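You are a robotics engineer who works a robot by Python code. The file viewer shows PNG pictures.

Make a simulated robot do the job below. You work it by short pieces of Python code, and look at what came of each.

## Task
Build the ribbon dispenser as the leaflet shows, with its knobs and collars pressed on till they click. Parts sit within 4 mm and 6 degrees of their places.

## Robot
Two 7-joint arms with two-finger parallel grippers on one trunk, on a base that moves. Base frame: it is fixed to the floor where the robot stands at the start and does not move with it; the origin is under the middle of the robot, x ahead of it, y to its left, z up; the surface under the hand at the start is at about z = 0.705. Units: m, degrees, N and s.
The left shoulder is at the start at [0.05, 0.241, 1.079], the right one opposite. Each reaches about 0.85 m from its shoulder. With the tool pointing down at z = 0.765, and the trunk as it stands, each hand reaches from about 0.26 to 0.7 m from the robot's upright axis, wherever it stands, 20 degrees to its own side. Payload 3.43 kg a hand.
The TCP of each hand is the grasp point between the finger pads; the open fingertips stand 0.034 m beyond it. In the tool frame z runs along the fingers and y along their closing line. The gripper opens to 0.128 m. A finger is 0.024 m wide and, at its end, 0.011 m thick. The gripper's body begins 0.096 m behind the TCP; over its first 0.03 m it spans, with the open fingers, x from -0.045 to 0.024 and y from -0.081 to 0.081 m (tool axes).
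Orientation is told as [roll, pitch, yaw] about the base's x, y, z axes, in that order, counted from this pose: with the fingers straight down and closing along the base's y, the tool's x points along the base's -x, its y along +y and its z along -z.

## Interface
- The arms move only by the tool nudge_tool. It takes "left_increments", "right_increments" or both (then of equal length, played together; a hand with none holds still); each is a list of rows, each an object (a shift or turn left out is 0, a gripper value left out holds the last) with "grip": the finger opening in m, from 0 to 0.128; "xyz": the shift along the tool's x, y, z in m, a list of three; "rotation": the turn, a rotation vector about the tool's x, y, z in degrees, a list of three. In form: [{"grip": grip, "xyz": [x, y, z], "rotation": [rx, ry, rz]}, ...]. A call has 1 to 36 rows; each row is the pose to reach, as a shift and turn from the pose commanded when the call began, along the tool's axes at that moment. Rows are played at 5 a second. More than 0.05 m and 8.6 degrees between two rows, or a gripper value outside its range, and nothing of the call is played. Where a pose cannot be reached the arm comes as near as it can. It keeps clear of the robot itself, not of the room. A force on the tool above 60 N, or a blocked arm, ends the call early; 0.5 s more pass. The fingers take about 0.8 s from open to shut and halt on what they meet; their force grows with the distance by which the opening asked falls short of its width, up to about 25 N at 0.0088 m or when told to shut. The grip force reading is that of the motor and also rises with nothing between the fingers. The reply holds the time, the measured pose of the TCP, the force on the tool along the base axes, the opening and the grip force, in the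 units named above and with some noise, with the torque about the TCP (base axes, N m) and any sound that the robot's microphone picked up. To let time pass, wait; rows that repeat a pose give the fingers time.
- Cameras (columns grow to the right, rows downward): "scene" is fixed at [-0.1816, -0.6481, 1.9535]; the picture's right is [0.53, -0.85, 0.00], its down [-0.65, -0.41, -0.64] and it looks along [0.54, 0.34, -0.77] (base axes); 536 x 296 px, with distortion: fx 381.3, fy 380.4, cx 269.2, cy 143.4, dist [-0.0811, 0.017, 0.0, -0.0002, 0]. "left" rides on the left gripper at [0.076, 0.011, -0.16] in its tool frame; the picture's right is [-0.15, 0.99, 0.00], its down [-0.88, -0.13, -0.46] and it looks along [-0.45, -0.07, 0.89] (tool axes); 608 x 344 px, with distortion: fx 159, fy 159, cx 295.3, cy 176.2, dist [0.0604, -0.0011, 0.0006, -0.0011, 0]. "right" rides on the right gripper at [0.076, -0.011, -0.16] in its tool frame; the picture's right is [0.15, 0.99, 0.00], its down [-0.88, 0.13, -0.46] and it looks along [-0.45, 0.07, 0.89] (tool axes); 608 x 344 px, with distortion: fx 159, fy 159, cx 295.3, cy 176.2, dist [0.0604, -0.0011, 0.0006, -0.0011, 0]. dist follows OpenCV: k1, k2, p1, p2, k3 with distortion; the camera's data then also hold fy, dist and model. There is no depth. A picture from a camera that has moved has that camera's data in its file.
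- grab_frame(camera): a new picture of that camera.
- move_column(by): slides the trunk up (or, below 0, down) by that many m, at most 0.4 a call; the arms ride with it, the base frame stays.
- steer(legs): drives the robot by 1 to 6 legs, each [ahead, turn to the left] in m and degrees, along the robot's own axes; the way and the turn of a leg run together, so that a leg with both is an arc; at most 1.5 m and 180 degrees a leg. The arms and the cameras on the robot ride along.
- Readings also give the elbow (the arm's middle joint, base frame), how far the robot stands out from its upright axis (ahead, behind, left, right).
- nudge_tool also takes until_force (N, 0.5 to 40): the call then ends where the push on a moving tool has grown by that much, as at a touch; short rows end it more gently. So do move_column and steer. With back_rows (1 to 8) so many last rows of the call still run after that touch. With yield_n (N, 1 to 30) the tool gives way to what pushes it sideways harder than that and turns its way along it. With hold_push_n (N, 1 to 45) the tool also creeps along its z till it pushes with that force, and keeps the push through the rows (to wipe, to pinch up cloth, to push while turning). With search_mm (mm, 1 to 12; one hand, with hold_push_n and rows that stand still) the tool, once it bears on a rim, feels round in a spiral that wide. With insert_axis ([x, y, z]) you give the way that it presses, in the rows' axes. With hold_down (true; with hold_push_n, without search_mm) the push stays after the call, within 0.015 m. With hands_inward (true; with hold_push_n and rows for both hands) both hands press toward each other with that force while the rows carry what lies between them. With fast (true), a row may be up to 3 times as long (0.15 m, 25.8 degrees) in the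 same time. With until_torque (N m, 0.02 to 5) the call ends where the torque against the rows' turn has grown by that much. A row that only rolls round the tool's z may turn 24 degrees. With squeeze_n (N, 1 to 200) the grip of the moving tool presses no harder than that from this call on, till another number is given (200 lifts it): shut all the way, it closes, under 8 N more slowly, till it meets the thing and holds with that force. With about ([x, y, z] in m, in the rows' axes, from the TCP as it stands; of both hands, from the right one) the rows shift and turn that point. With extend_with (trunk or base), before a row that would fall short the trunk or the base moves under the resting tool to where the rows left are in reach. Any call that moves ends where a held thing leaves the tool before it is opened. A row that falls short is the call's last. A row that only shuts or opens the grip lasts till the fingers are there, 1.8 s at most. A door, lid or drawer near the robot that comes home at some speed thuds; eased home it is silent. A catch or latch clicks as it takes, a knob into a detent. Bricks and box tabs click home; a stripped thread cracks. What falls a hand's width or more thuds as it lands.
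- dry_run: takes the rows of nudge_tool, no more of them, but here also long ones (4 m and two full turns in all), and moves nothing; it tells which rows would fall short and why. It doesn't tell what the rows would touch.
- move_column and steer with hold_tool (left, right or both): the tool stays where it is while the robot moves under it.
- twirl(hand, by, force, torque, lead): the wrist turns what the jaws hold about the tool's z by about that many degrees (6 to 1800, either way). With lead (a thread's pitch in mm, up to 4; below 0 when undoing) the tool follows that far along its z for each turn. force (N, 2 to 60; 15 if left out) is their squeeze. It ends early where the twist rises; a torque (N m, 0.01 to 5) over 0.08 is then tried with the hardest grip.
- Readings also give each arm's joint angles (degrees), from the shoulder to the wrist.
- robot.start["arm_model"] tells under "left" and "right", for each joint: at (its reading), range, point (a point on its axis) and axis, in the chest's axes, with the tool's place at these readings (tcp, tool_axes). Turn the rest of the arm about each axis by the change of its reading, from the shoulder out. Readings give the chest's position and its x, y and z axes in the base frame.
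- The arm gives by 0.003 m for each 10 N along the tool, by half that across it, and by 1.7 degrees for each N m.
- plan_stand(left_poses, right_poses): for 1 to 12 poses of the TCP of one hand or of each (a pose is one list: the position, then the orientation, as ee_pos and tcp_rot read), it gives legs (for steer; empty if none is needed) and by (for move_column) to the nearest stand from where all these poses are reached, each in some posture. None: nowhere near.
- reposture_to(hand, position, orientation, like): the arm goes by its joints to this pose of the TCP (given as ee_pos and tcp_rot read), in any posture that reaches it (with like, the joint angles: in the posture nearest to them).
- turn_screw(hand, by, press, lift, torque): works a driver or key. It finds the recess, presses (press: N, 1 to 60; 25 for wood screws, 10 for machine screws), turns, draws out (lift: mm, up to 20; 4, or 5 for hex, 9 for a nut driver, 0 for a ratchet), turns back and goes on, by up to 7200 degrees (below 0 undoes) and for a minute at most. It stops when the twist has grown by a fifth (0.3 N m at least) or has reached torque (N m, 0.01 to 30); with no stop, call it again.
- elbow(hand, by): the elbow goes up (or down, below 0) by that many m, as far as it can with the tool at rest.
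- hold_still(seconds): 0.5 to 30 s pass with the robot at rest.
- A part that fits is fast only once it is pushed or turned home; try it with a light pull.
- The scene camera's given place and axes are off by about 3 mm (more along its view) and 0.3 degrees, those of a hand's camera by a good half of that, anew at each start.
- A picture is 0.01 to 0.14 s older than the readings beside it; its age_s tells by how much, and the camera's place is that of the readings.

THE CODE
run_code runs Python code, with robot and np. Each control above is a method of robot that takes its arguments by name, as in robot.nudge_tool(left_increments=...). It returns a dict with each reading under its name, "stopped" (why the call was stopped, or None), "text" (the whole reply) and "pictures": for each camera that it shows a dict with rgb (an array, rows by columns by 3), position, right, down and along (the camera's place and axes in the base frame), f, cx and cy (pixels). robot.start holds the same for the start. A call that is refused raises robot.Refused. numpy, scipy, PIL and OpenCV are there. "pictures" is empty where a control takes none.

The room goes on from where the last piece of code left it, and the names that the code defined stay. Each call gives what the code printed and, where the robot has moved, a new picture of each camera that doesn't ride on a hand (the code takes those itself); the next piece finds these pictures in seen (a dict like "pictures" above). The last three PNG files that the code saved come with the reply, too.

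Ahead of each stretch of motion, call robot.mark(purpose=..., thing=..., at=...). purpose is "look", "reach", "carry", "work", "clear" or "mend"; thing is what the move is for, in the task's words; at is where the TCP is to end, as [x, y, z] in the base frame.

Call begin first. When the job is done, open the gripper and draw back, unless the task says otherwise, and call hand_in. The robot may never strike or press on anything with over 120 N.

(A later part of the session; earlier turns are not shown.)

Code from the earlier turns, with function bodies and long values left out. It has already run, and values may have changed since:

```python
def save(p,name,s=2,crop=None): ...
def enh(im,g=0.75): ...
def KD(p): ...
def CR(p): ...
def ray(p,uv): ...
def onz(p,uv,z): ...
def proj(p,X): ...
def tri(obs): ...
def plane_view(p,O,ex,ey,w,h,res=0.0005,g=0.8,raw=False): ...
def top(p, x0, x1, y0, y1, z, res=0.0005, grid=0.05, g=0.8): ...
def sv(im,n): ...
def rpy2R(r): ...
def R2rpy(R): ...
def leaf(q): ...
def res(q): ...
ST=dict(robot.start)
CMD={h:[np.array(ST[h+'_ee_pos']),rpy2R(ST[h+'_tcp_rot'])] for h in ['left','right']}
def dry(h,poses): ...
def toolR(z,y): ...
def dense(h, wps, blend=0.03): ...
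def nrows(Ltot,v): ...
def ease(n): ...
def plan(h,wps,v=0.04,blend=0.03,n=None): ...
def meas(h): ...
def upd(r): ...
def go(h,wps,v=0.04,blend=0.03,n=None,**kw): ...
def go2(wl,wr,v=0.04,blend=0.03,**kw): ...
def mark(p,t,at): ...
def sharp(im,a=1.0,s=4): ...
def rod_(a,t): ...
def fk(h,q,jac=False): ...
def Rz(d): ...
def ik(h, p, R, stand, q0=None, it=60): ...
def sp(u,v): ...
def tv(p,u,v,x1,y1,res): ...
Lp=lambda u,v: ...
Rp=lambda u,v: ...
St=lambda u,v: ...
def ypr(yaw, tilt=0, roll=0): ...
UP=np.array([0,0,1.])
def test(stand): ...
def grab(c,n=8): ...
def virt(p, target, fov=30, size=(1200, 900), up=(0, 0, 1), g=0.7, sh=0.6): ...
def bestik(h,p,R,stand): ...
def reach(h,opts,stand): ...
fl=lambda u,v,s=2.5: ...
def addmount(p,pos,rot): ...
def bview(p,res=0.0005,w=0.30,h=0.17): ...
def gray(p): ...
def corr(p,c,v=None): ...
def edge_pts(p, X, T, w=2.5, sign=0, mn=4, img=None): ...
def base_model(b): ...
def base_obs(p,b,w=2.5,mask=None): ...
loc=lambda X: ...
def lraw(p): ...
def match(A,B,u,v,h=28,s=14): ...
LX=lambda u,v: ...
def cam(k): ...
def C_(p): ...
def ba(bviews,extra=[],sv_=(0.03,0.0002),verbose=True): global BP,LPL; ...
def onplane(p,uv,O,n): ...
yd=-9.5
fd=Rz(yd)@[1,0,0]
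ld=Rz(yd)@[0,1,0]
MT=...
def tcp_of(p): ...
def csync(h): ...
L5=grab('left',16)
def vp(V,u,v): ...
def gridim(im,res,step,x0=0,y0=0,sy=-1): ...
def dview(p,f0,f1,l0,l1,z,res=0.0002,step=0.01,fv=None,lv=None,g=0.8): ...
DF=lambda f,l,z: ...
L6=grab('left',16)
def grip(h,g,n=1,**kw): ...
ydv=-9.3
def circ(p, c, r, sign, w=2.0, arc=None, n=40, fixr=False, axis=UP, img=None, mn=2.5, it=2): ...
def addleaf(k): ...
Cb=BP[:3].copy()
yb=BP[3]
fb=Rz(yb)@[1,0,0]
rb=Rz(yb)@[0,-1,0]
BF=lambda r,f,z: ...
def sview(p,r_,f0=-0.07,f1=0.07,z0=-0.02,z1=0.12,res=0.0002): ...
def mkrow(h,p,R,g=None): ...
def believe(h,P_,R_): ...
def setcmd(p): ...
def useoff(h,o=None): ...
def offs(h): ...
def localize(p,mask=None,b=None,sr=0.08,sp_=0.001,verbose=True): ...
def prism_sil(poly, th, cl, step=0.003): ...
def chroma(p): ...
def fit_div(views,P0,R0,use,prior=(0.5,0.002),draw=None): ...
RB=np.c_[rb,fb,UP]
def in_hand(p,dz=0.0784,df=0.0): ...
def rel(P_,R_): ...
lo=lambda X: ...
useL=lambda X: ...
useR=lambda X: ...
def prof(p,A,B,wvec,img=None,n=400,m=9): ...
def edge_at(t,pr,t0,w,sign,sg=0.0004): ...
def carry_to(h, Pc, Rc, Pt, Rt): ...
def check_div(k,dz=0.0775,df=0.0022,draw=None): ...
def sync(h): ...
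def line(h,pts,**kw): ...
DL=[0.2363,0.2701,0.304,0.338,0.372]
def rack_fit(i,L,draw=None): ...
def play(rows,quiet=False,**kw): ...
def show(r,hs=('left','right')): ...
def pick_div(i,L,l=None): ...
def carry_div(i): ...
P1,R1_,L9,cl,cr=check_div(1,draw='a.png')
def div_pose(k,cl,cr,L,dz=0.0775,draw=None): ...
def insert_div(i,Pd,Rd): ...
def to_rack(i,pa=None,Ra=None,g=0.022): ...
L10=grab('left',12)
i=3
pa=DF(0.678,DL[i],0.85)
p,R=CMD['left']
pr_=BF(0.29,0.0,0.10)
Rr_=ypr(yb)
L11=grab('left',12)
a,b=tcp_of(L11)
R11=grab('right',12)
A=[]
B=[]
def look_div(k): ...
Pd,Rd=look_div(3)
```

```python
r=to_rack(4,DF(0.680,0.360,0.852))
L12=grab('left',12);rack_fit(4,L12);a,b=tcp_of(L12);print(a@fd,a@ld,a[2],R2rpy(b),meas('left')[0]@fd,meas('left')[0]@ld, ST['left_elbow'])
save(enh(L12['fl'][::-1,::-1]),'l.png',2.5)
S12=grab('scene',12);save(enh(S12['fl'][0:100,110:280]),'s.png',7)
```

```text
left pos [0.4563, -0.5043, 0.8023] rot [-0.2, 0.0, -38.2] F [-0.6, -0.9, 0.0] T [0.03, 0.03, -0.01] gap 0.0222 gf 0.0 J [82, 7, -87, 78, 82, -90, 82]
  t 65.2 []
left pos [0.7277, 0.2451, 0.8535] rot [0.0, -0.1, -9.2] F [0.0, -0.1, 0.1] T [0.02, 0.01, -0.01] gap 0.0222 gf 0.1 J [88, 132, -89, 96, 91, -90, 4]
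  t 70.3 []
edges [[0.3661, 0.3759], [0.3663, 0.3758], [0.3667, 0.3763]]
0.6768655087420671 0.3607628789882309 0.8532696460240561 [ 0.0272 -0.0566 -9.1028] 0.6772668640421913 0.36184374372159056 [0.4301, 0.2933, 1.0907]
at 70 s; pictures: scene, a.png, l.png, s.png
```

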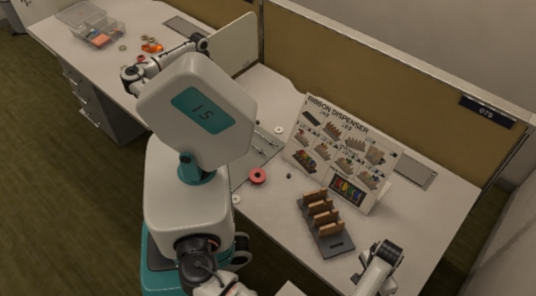

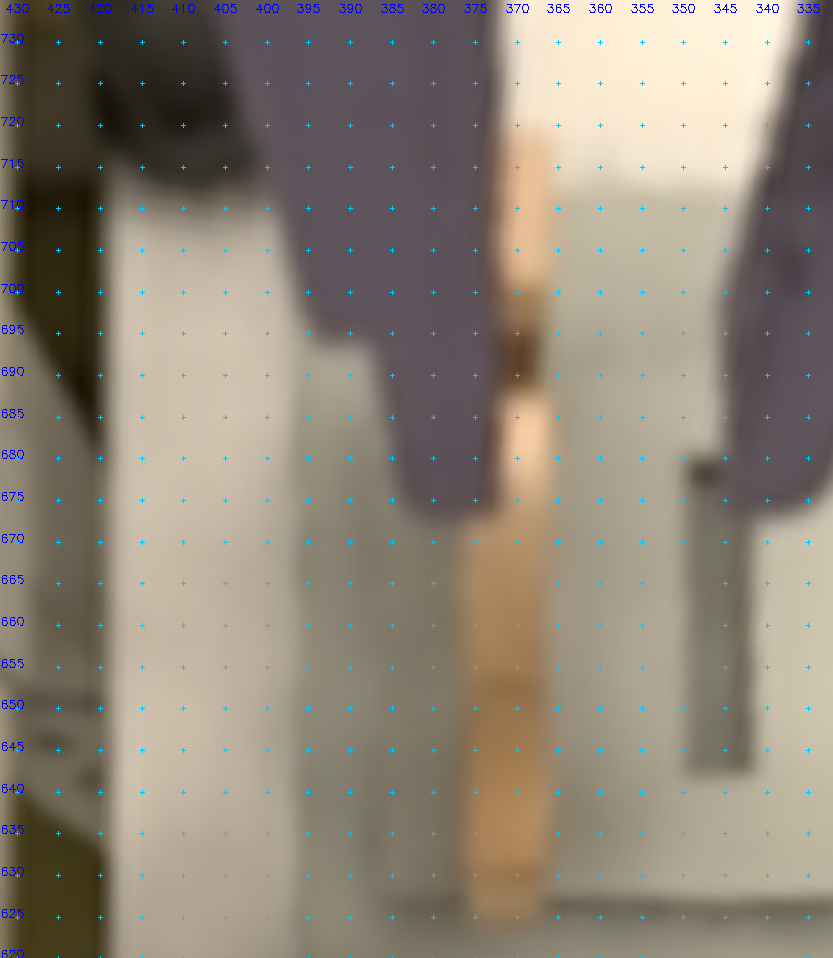

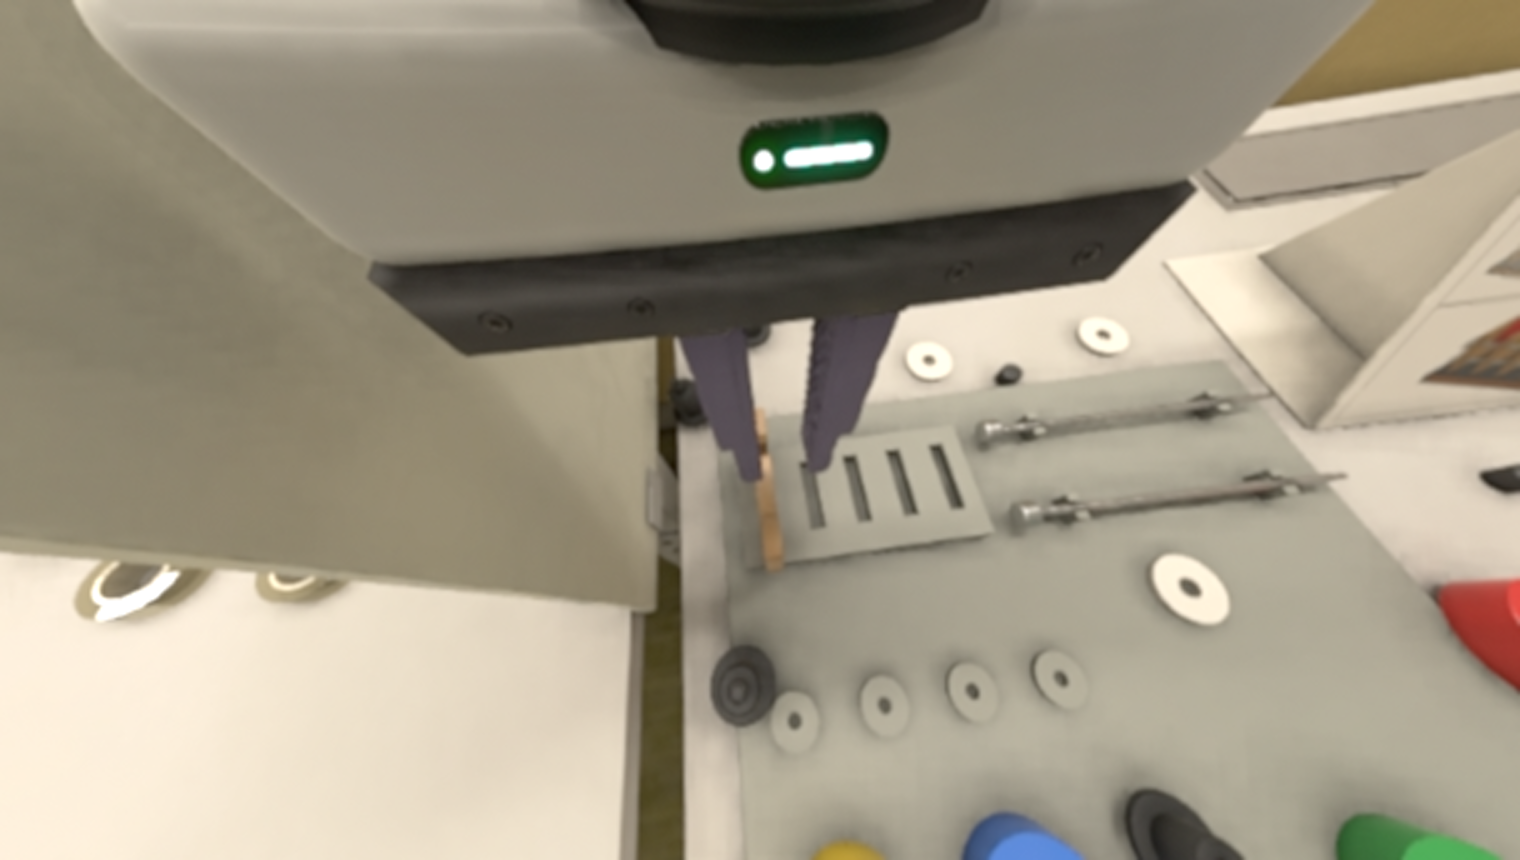

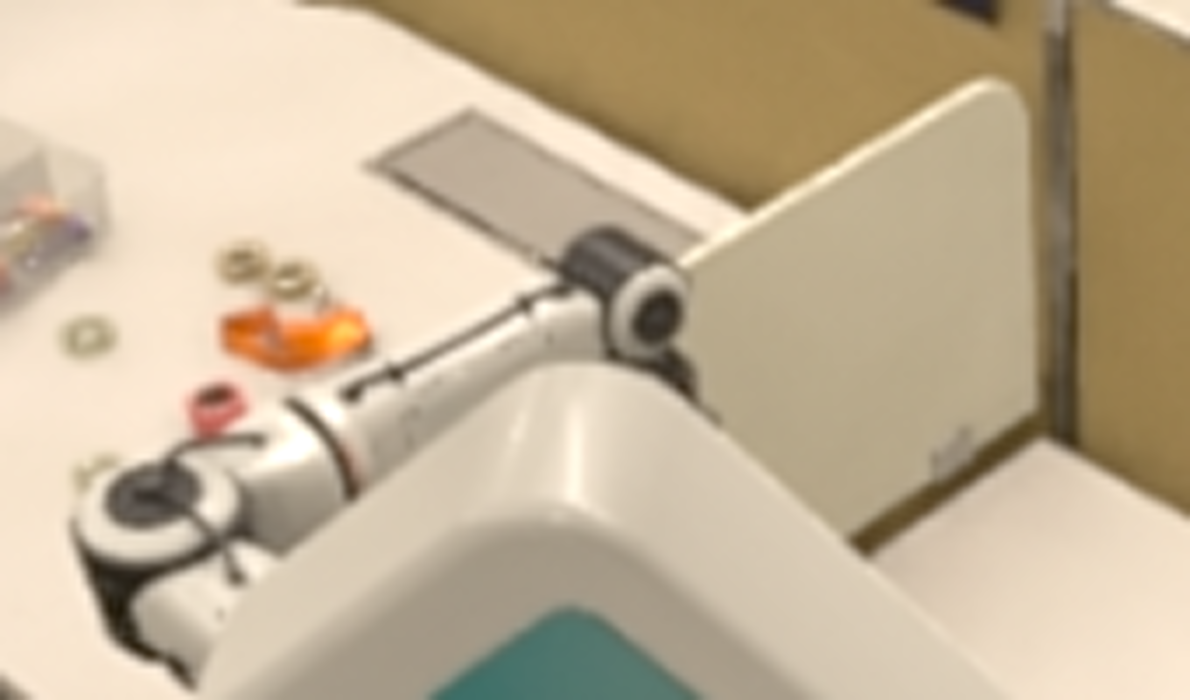

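```python
setcmd(L12);pg=DF(0.679,0.3705,0.8045)
mark('reach','divider 5',pg)
r=go('left',[(DF(0.679,0.3700,0.842),ypr(ydv)),(pg,ypr(ydv))],v=0.012,blend=0.005,until_force=4)
if not r['stopped']:
    r=grip('left',0.0);assert 0.008<r['left_finger_gap']<0.0105
    i=4;ph=BF(0.096,-0.0005,0.0775+0.011+0.011);useoff('left');p,R=CMD['left']
    wp=[(p+[0,0,0.025],R),(p+[0,0,0.06]-ld*0.03,R),(DF(0.655,0.15,0.895),ypr(-14)),([0.575,-0.2,0.905],ypr(-28)),(ph-rb*0.03+UP*0.088,ypr(yb)),(ph+UP*0.06,ypr(yb)),(ph,ypr(yb))]
    dry('left',wp)
    mark('carry','divider 5',ph-UP*0.021)
    r=go('left',wp,blend=0.015)
    Pd,Rd=look_div(4)
```

```text
left pos [0.7314, 0.2536, 0.8041] rot [0.1, -0.2, -9.2] F [0.0, 0.6, 0.1] T [0.02, 0.03, -0.02] gap 0.0222 gf 0.1 J [90, 131, -98, 93, 89, -82, 2]
  t 72.8 []
left pos [0.7314, 0.254, 0.804] rot [0.3, -0.1, -9.2] F [0.5, 1.2, 0.3] T [0.07, -0.04, -0.06] gap 0.0093 gf 25.1 J [90, 131, -98, 93, 89, -82, 2]
  t 73.6 []
every row is in reach
left pos [0.4249, -0.5442, 0.8224] rot [0.1, 0.1, -38.0] F [0.4, 0.1, -1.2] T [0.03, 0.01, -0.03] gap 0.0092 gf 24.7 J [85, -4, -87, 66, 84, -90, 80]
  t 79.2 []
loc left 10 med px 0.05 shift of base in view (r,f) mm [ 0.62 -0.94]
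loc right 9 med px 0.05 shift of base in view (r,f) mm [0.31 0.58]
left (array([97.51,  0.97, 19.29]), array([-0.18,  0.01,  0.27])) right: shoulder z 21.0 tab [-25.2  25.1] mid -0.08
at 79 s; pictures: scene, a.png
```

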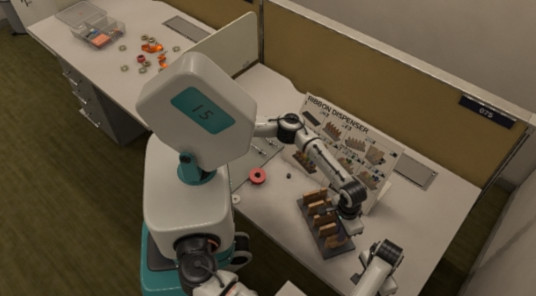

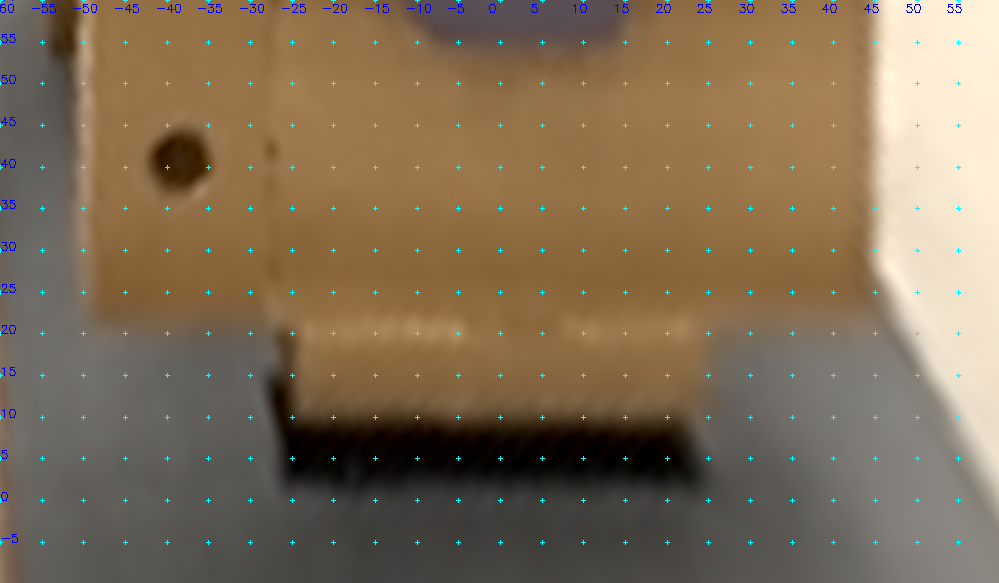

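```python
def bgrid(p,r0,r1,f0,f1,z=0,res=0.00015,step=0.01,g=0.8):
    return gridim(plane_view(p,BF(r0,f1,z),rb,-fb,r1-r0,f1-f0,res,g),res,step,r0,f1)
sv(bgrid(cl,-0.02,0.15,-0.075,0.075),'a.png')
for f in (-0.045,-0.02,0.0):
    t,pr=prof(cl,BF(0.115,f,0),BF(0.135,f,0),fb*0.005);print('right edge',f,edge_at(t,pr,0.01,0.005,1)+0.115)
cr2=localize(R11,lambda X:(lo(X)[0]>0.03));print(cr2['position']-cr['position'])
print(np.abs(R11['fl'][140:200,330:380]-Rlast['fl'][140:200,330:380]).mean())
```

```text
right edge -0.045 0.12436789707109501
right edge -0.02 0.12433428372931812
right edge 0.0 0.12443827812350357
loc right 49 med px 0.04 shift of base in view (r,f) mm [0.26 0.5 ]
[-0.0003 -0.0003 -0.    ]
8.295389
at 79 s; pictures: a.png
```

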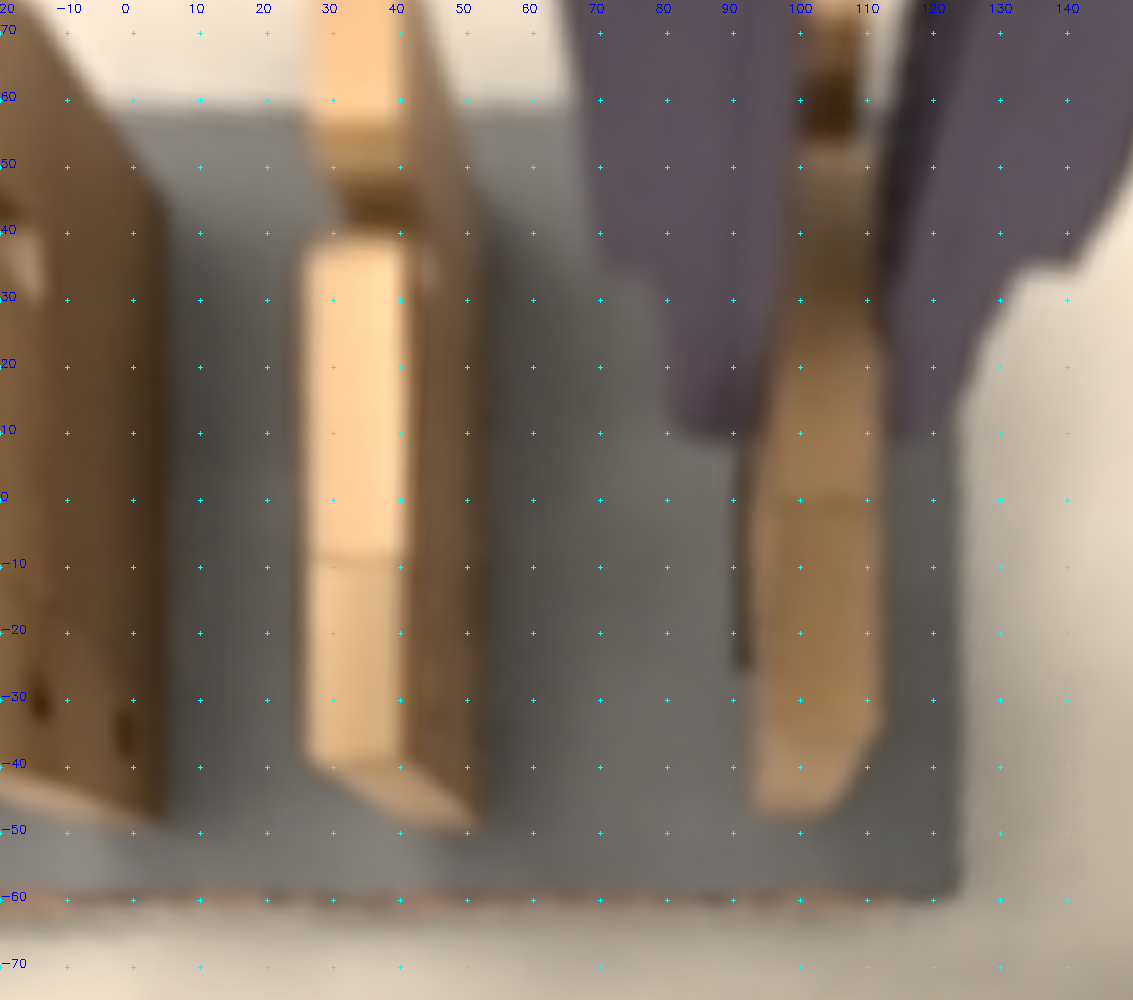

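```python
insert_div(4,Pd,Rd)
_=look_div(4)
```

```text
left pos [0.4247, -0.5422, 0.8011] rot [0.1, 0.0, -38.0] F [0.0, -0.3, 0.4] T [-0.05, -0.01, -0.02] gap 0.0092 gf 25.2 J [82, -3, -88, 66, 82, -89, 80]
  t 81.2 ["stopped in row 5 (left hand): the force on the tool changed by as much as was asked; the commanded pose now lies on the row's line, as far along as the tool got"]
sank 21.3 of 20.5
loc left 11 med px 0.09 shift of base in view (r,f) mm [ 0.37 -0.78]
loc right 5 med px 0.12 shift of base in view (r,f) mm [-2.08  0.34]
left (array([95.8 ,  0.51, -1.09]), array([-0.1 , -0.15,  0.28])) right: shoulder z -0.5 tab [-26.1  24.3] mid -0.91
at 81 s; pictures: scene, a.png
```

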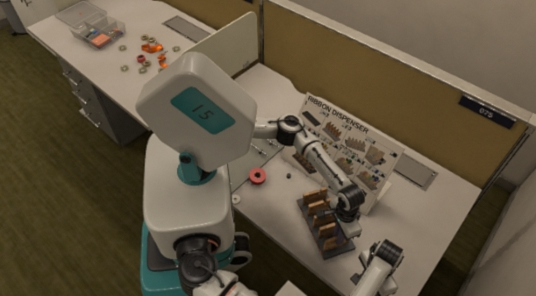

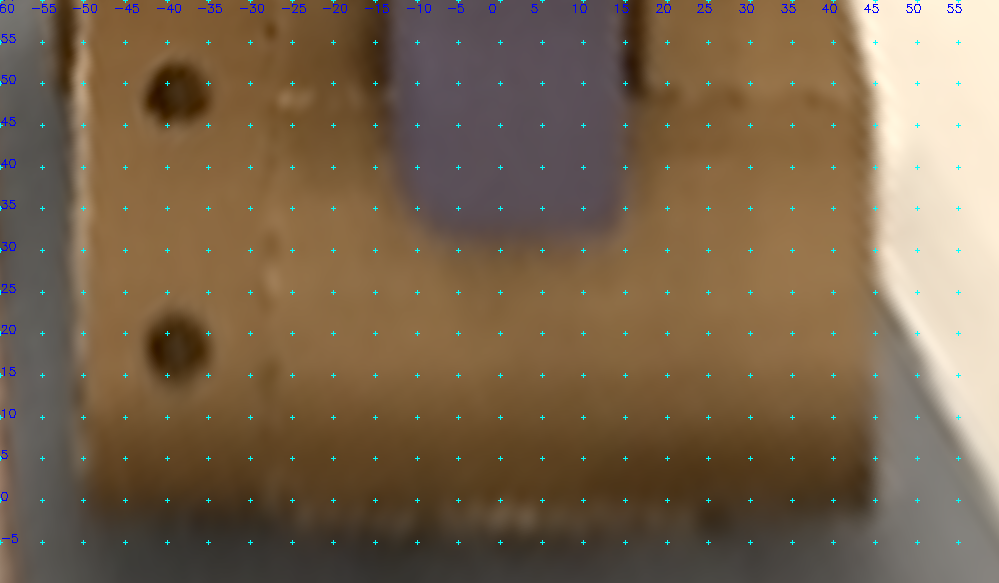

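```python
ims=[dview(c,0.625,0.735,-0.05,0.22,0.729,0.00017) for c in (cam('L5'),cam('L6'),cam('R2'))]
sv(np.vstack(ims[:2]),'a.png');sv(np.vstack([ims[2],dview(cam('L4'),0.625,0.735,-0.05,0.22,0.729,0.00017)]),'b.png')
im,V=virt(cam('L4'),DF(0.68,0.0,0.729),30,(1200,900),up=fd);sv(im,'c.png')
```

```text
at 81 s; pictures: a.png, b.png, c.png
```

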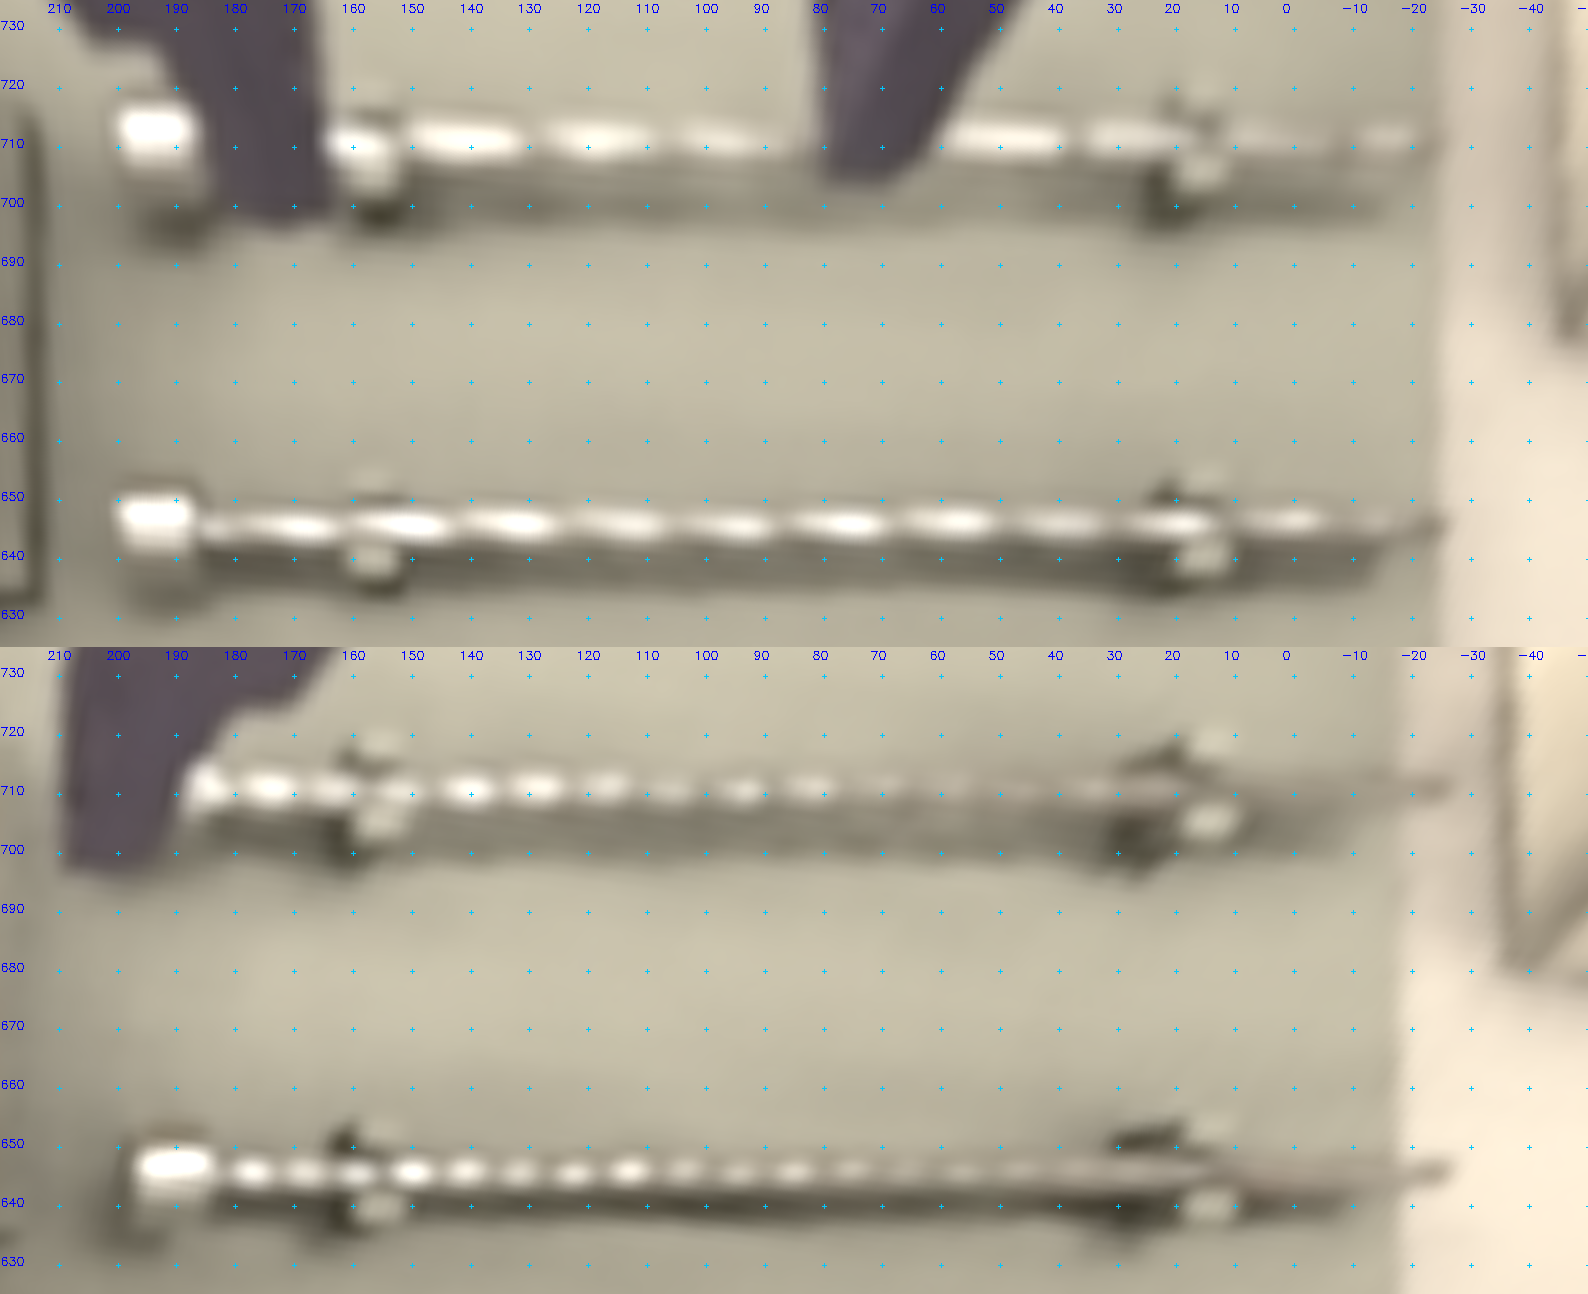

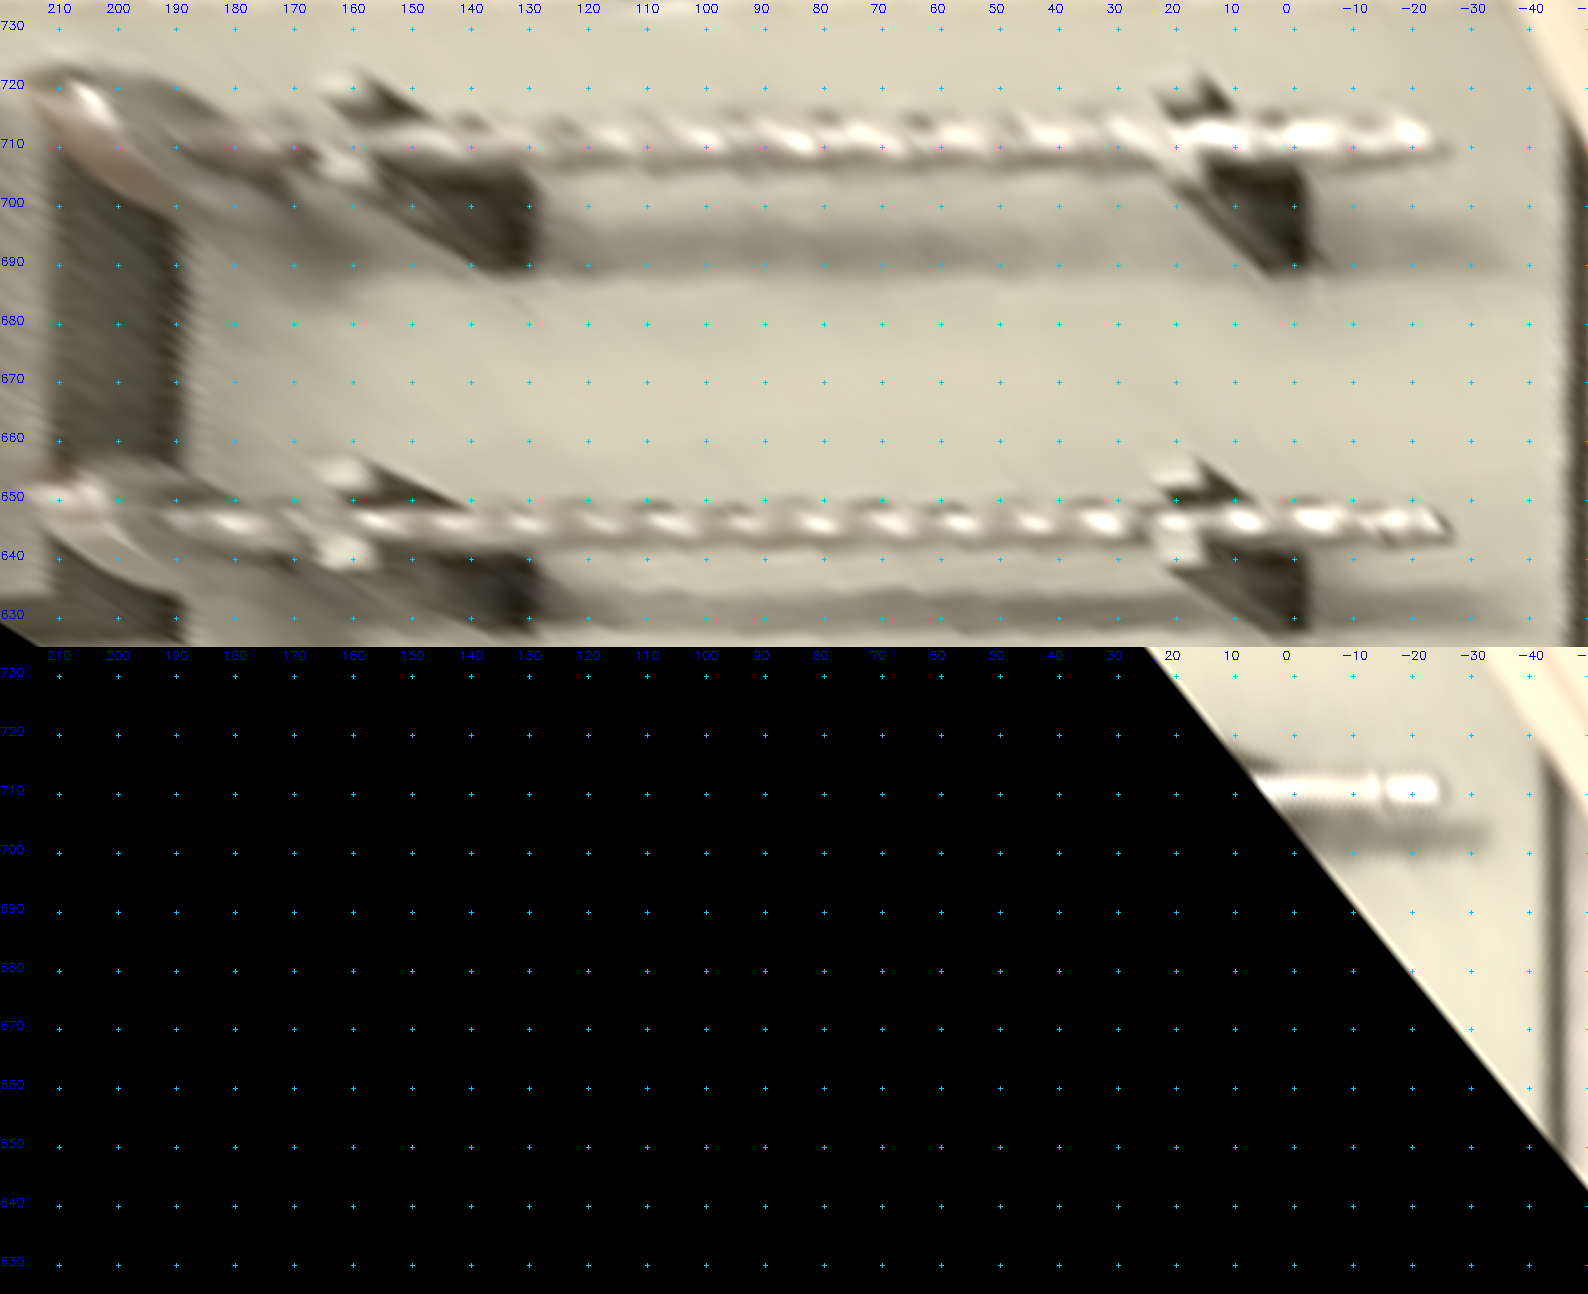

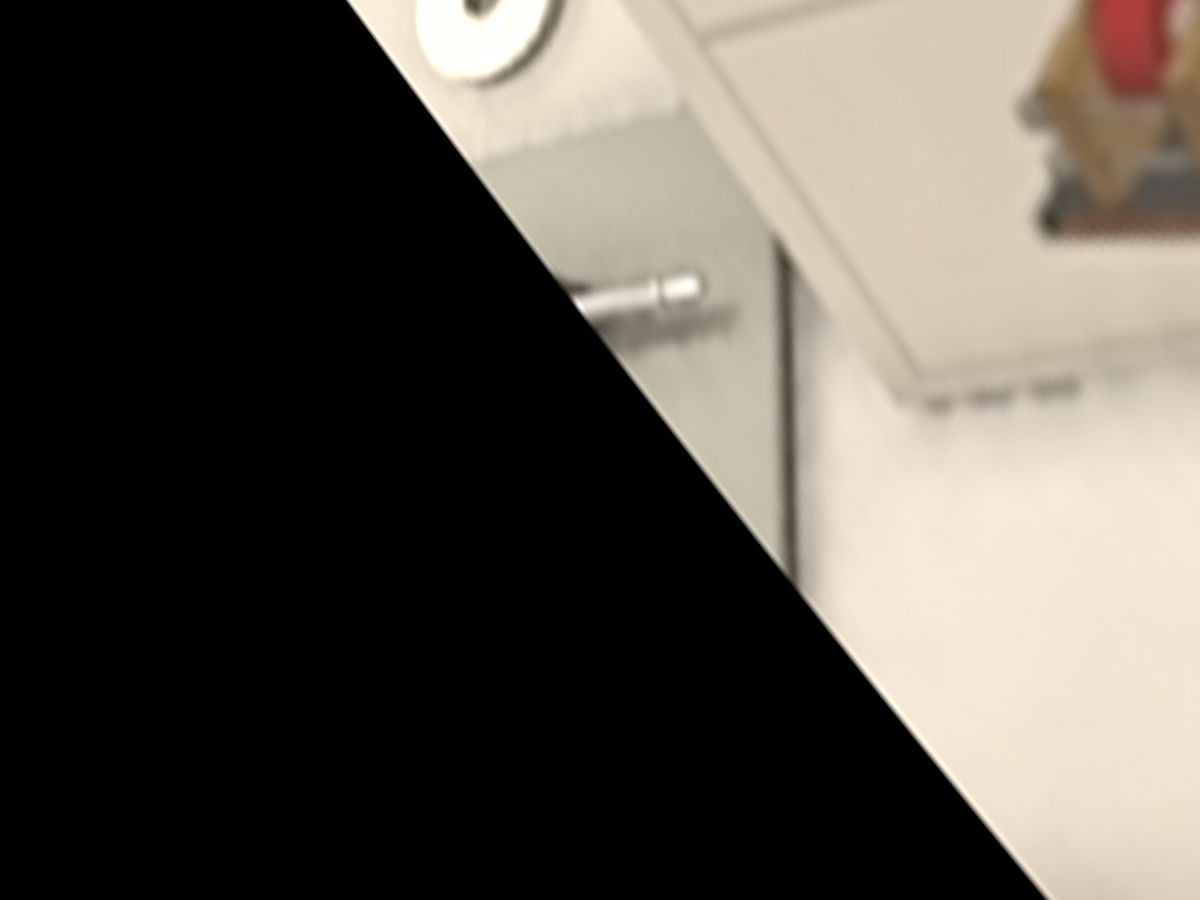

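```python
def campose(h,p,R):
    t,M=MT[h];Rc=R@M;q=dict(R11 if h=='right' else L11);q.update(position=p+R@t,right=Rc[:,0],down=Rc[:,1],along=Rc[:,2]);return q
stand=[0.1607,-0.1362,-48.6,1.0773]
for yaw,tilt,r_,f_,z_ in [(90,50,-0.17,-0.19,0.05),(70,45,-0.13,-0.17,0.05),(55,40,-0.10,-0.16,0.05),(60,50,-0.14,-0.15,0.045),(45,30,-0.04,-0.15,0.04),(90,30,-0.12,-0.2,0.04),(75,20,-0.06,-0.19,0.035),(90,0,-0.05,-0.2,0.035)]:
    p=BF(r_,f_,z_);R=ypr(yb+yaw,tilt);c=campose('right',p,R)
    s=[]
    for hd in (-48.6,-30,-15):
        q,e,pts=bestik('right',p,R,stand[:2]+[hd,1.0773]);s.append('ok' if e<1e-3 else 'ERR')
    print((yaw,tilt),'cam',((c['position']-Cb)@RB).round(3),'tip px',proj(c,BF(-0.105,-0.039,0.02)).round(),proj(c,BF(-0.2,-0.039,0.02)).round(),proj(c,BF(0.1,-0.039,0.02)).round(),s,end=' ')
    dry('right',[(p+UP*0.08+rb*0.12,R),(p,R)])
```

```text
(90, 50) cam [ 0.001 -0.179  0.095] tip px [71. 68.] [175. 138.] [nan nan] ['ok', 'ok', 'ok'] right hand would fall short: row 1 (row 1: joint 7 at its end (1 is at the shoulder); short by 0.108 m and 29.0 degrees; another posture of the arm reaches the last pose; with extend_with the robot looks for a place from which the rows are in reach)
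(70, 45) cam [ 0.031 -0.216  0.11 ] tip px [188. 140.] [235. 169.] [nan nan] ['ok', 'ok', 'ERR'] every row is in reach
(55, 40) cam [ 0.038 -0.243  0.124] tip px [231. 165.] [268. 186.] [-184.  -55.] ['ok', 'ERR', 'ERR'] right hand would fall short: row 1 (row 1: joint 4 at its end (1 is at the shoulder); short by 0.017 m and 4.0 degrees; another posture of the arm reaches the last pose; with extend_with the robot looks for a place from which the rows are in reach)
(60, 50) cam [ 0.014 -0.226  0.09 ] tip px [204. 145.] [254. 168.] [nan nan] ['ok', 'ERR', 'ERR'] every row is in reach
(45, 30) cam [ 0.071 -0.245  0.141] tip px [270. 199.] [300. 215.] [111. 116.] ['ok', 'ERR', 'ERR'] every row is in reach
(90, 30) cam [ 0.026 -0.189  0.141] tip px [136. 125.] [183. 176.] [nan nan] ['ok', 'ok', 'ERR'] right hand would fall short: row 1 (row 1: joint 7 at its end (1 is at the shoulder); short by 0.102 m and 28.0 degrees; another posture of the arm reaches the last pose; with extend_with the robot looks for a place from which the rows are in reach)
(75, 20) cam [ 0.065 -0.212  0.159] tip px [197. 191.] [226. 222.] [-83. -87.] ['ok', 'ok', 'ERR'] every row is in reach
(90, 0) cam [ 0.026 -0.189  0.195] tip px [160. 189.] [174. 243.] [  60. -105.] ['ok', 'ok', 'ok'] right hand would fall short: row 1 (row 1: joint 7 at its end (1 is at the shoulder); short by 0.051 m and 15.0 degrees; another posture of the arm reaches the last pose; with extend_with the robot looks for a place from which the rows are in reach)
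at 81 s; pictures: scene
```

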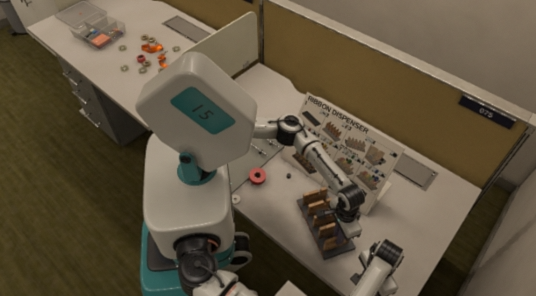

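```python
p,R=CMD['left']
mark('clear','divider 5',p+UP*0.05)
r=grip('left',0.022)
useoff('left');p,R=CMD['left']
RODF=[0.6455,0.7105];Rrod=ypr(yd-90)
pa=DF(RODF[0],0.137,0.785)
wl=[(p+UP*0.06,R),([0.52,-0.36,0.885],ypr(-55)),([0.60,-0.13,0.865],ypr(-85)),(pa+UP*0.02,Rrod),(pa,Rrod)]
PV=BF(-0.125,-0.172,0.047);RV=ypr(yb+60,50)
wr=[(BF(0.26,-0.04,0.115),ypr(yb+8,5)),(BF(0.13,-0.15,0.125),ypr(yb+30,22)),(PV+UP*0.03+rb*0.06,ypr(yb+55,45)),(PV,RV,0.03)]
n=max(len(plan('left',wl)),len(plan('right',wr)));rows={'left':plan('left',wl,n=n),'right':plan('right',wr,n=n)};print(n)
d=robot.dry_run(**{h+'_increments':[mkrow(h,p,R) for p,R,g in rows[h]] for h in rows});print(d['text'])
if 'every row' in d['text']:
    mark('reach','rod 1',pa)
    r=play(rows)
    L13=grab('left',12);R13=grab('right',16)
    save(enh(L13['fl'][::-1,::-1]),'l.png',2.5);save(enh(R13['fl'][::-1,::-1]),'r.png',2.5)
    a,b=tcp_of(L13);print(a@fd,a@ld,a[2],R2rpy(b))
    sv(dview(C_(L13),0.615,0.735,0.03,0.22,0.729,0.00015),'a.png')
```

```text
left pos [0.4249, -0.5421, 0.801] rot [0.1, 0.0, -38.0] F [-0.6, 0.3, 0.0] T [-0.02, 0.01, 0.02] gap 0.0226 gf 0.0 J [82, -3, -88, 66, 82, -89, 80]
  t 82.0 []
19
right hand would fall short: row 10, 11, 12, 13, 14 (row 10: joint 4 at its end (1 is at the shoulder); short by 0.019 m and 3.0 degrees; another posture of the arm reaches the last pose; with extend_with the robot looks for a place from which the rows are in reach)
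at 82 s; pictures: scene
```

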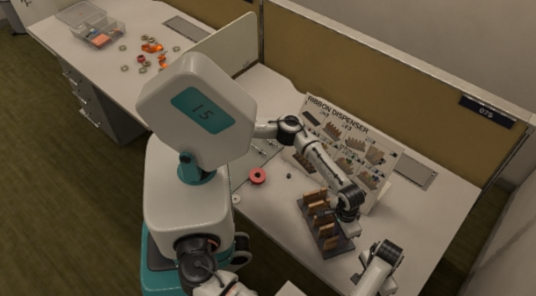

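```python
def dry2(rows):
    d=robot.dry_run(**{h+'_increments':[mkrow(h,p,R) for p,R,g in rows[h]] for h in rows});print(d['text']);return 'every row' in d['text']
def plan2(wl,wr,v=0.04,blend=0.03):
    n=max(len(plan('left',wl,v,blend)),len(plan('right',wr,v,blend)));return {'left':plan('left',wl,v,blend,n),'right':plan('right',wr,v,blend,n)}
wr=[(BF(0.25,-0.04,0.115),ypr(yb+10,0)),(BF(0.12,-0.125,0.125),ypr(yb+32,6)),(BF(-0.03,-0.14,0.10),ypr(yb+52,28)),(PV,RV,0.03)]
rows=plan2(wl,wr)
if dry2(rows):
    mark('reach','rod 1',pa)
    r=play(rows)
    L13=grab('left',12);R13=grab('right',16)
    save(enh(L13['fl'][::-1,::-1]),'l.png',2.5);save(enh(R13['fl'][::-1,::-1]),'r.png',2.5)
    a,b=tcp_of(L13);print(a@fd,a@ld,a[2],R2rpy(b))
    sv(dview(C_(L13),0.615,0.735,0.03,0.22,0.729,0.00015),'a.png')
```

```text
every row is in reach
left pos [0.6573, 0.0298, 0.7868] rot [-0.2, -0.1, -99.1] F [-0.2, 0.1, 0.0] T [0.02, 0.04, -0.01] gap 0.0226 gf 0.2 J [74, 119, -94, 130, 85, -72, -39]
right pos [0.4302, -0.2619, 0.7685] rot [0.1, -50.0, 21.8] F [0.3, -1.0, 0.6] T [-0.02, 0.02, 0.01] gap 0.0305 gf 0.1 J [56, 23, -100, 129, -163, 55, -132]
  t 86.2 []
0.6437750659870007 0.13837843881788947 0.7864537597687984 [  0.0019  -0.1163 -99.1176]
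at 86 s; pictures: scene, l.png, r.png, a.png
```

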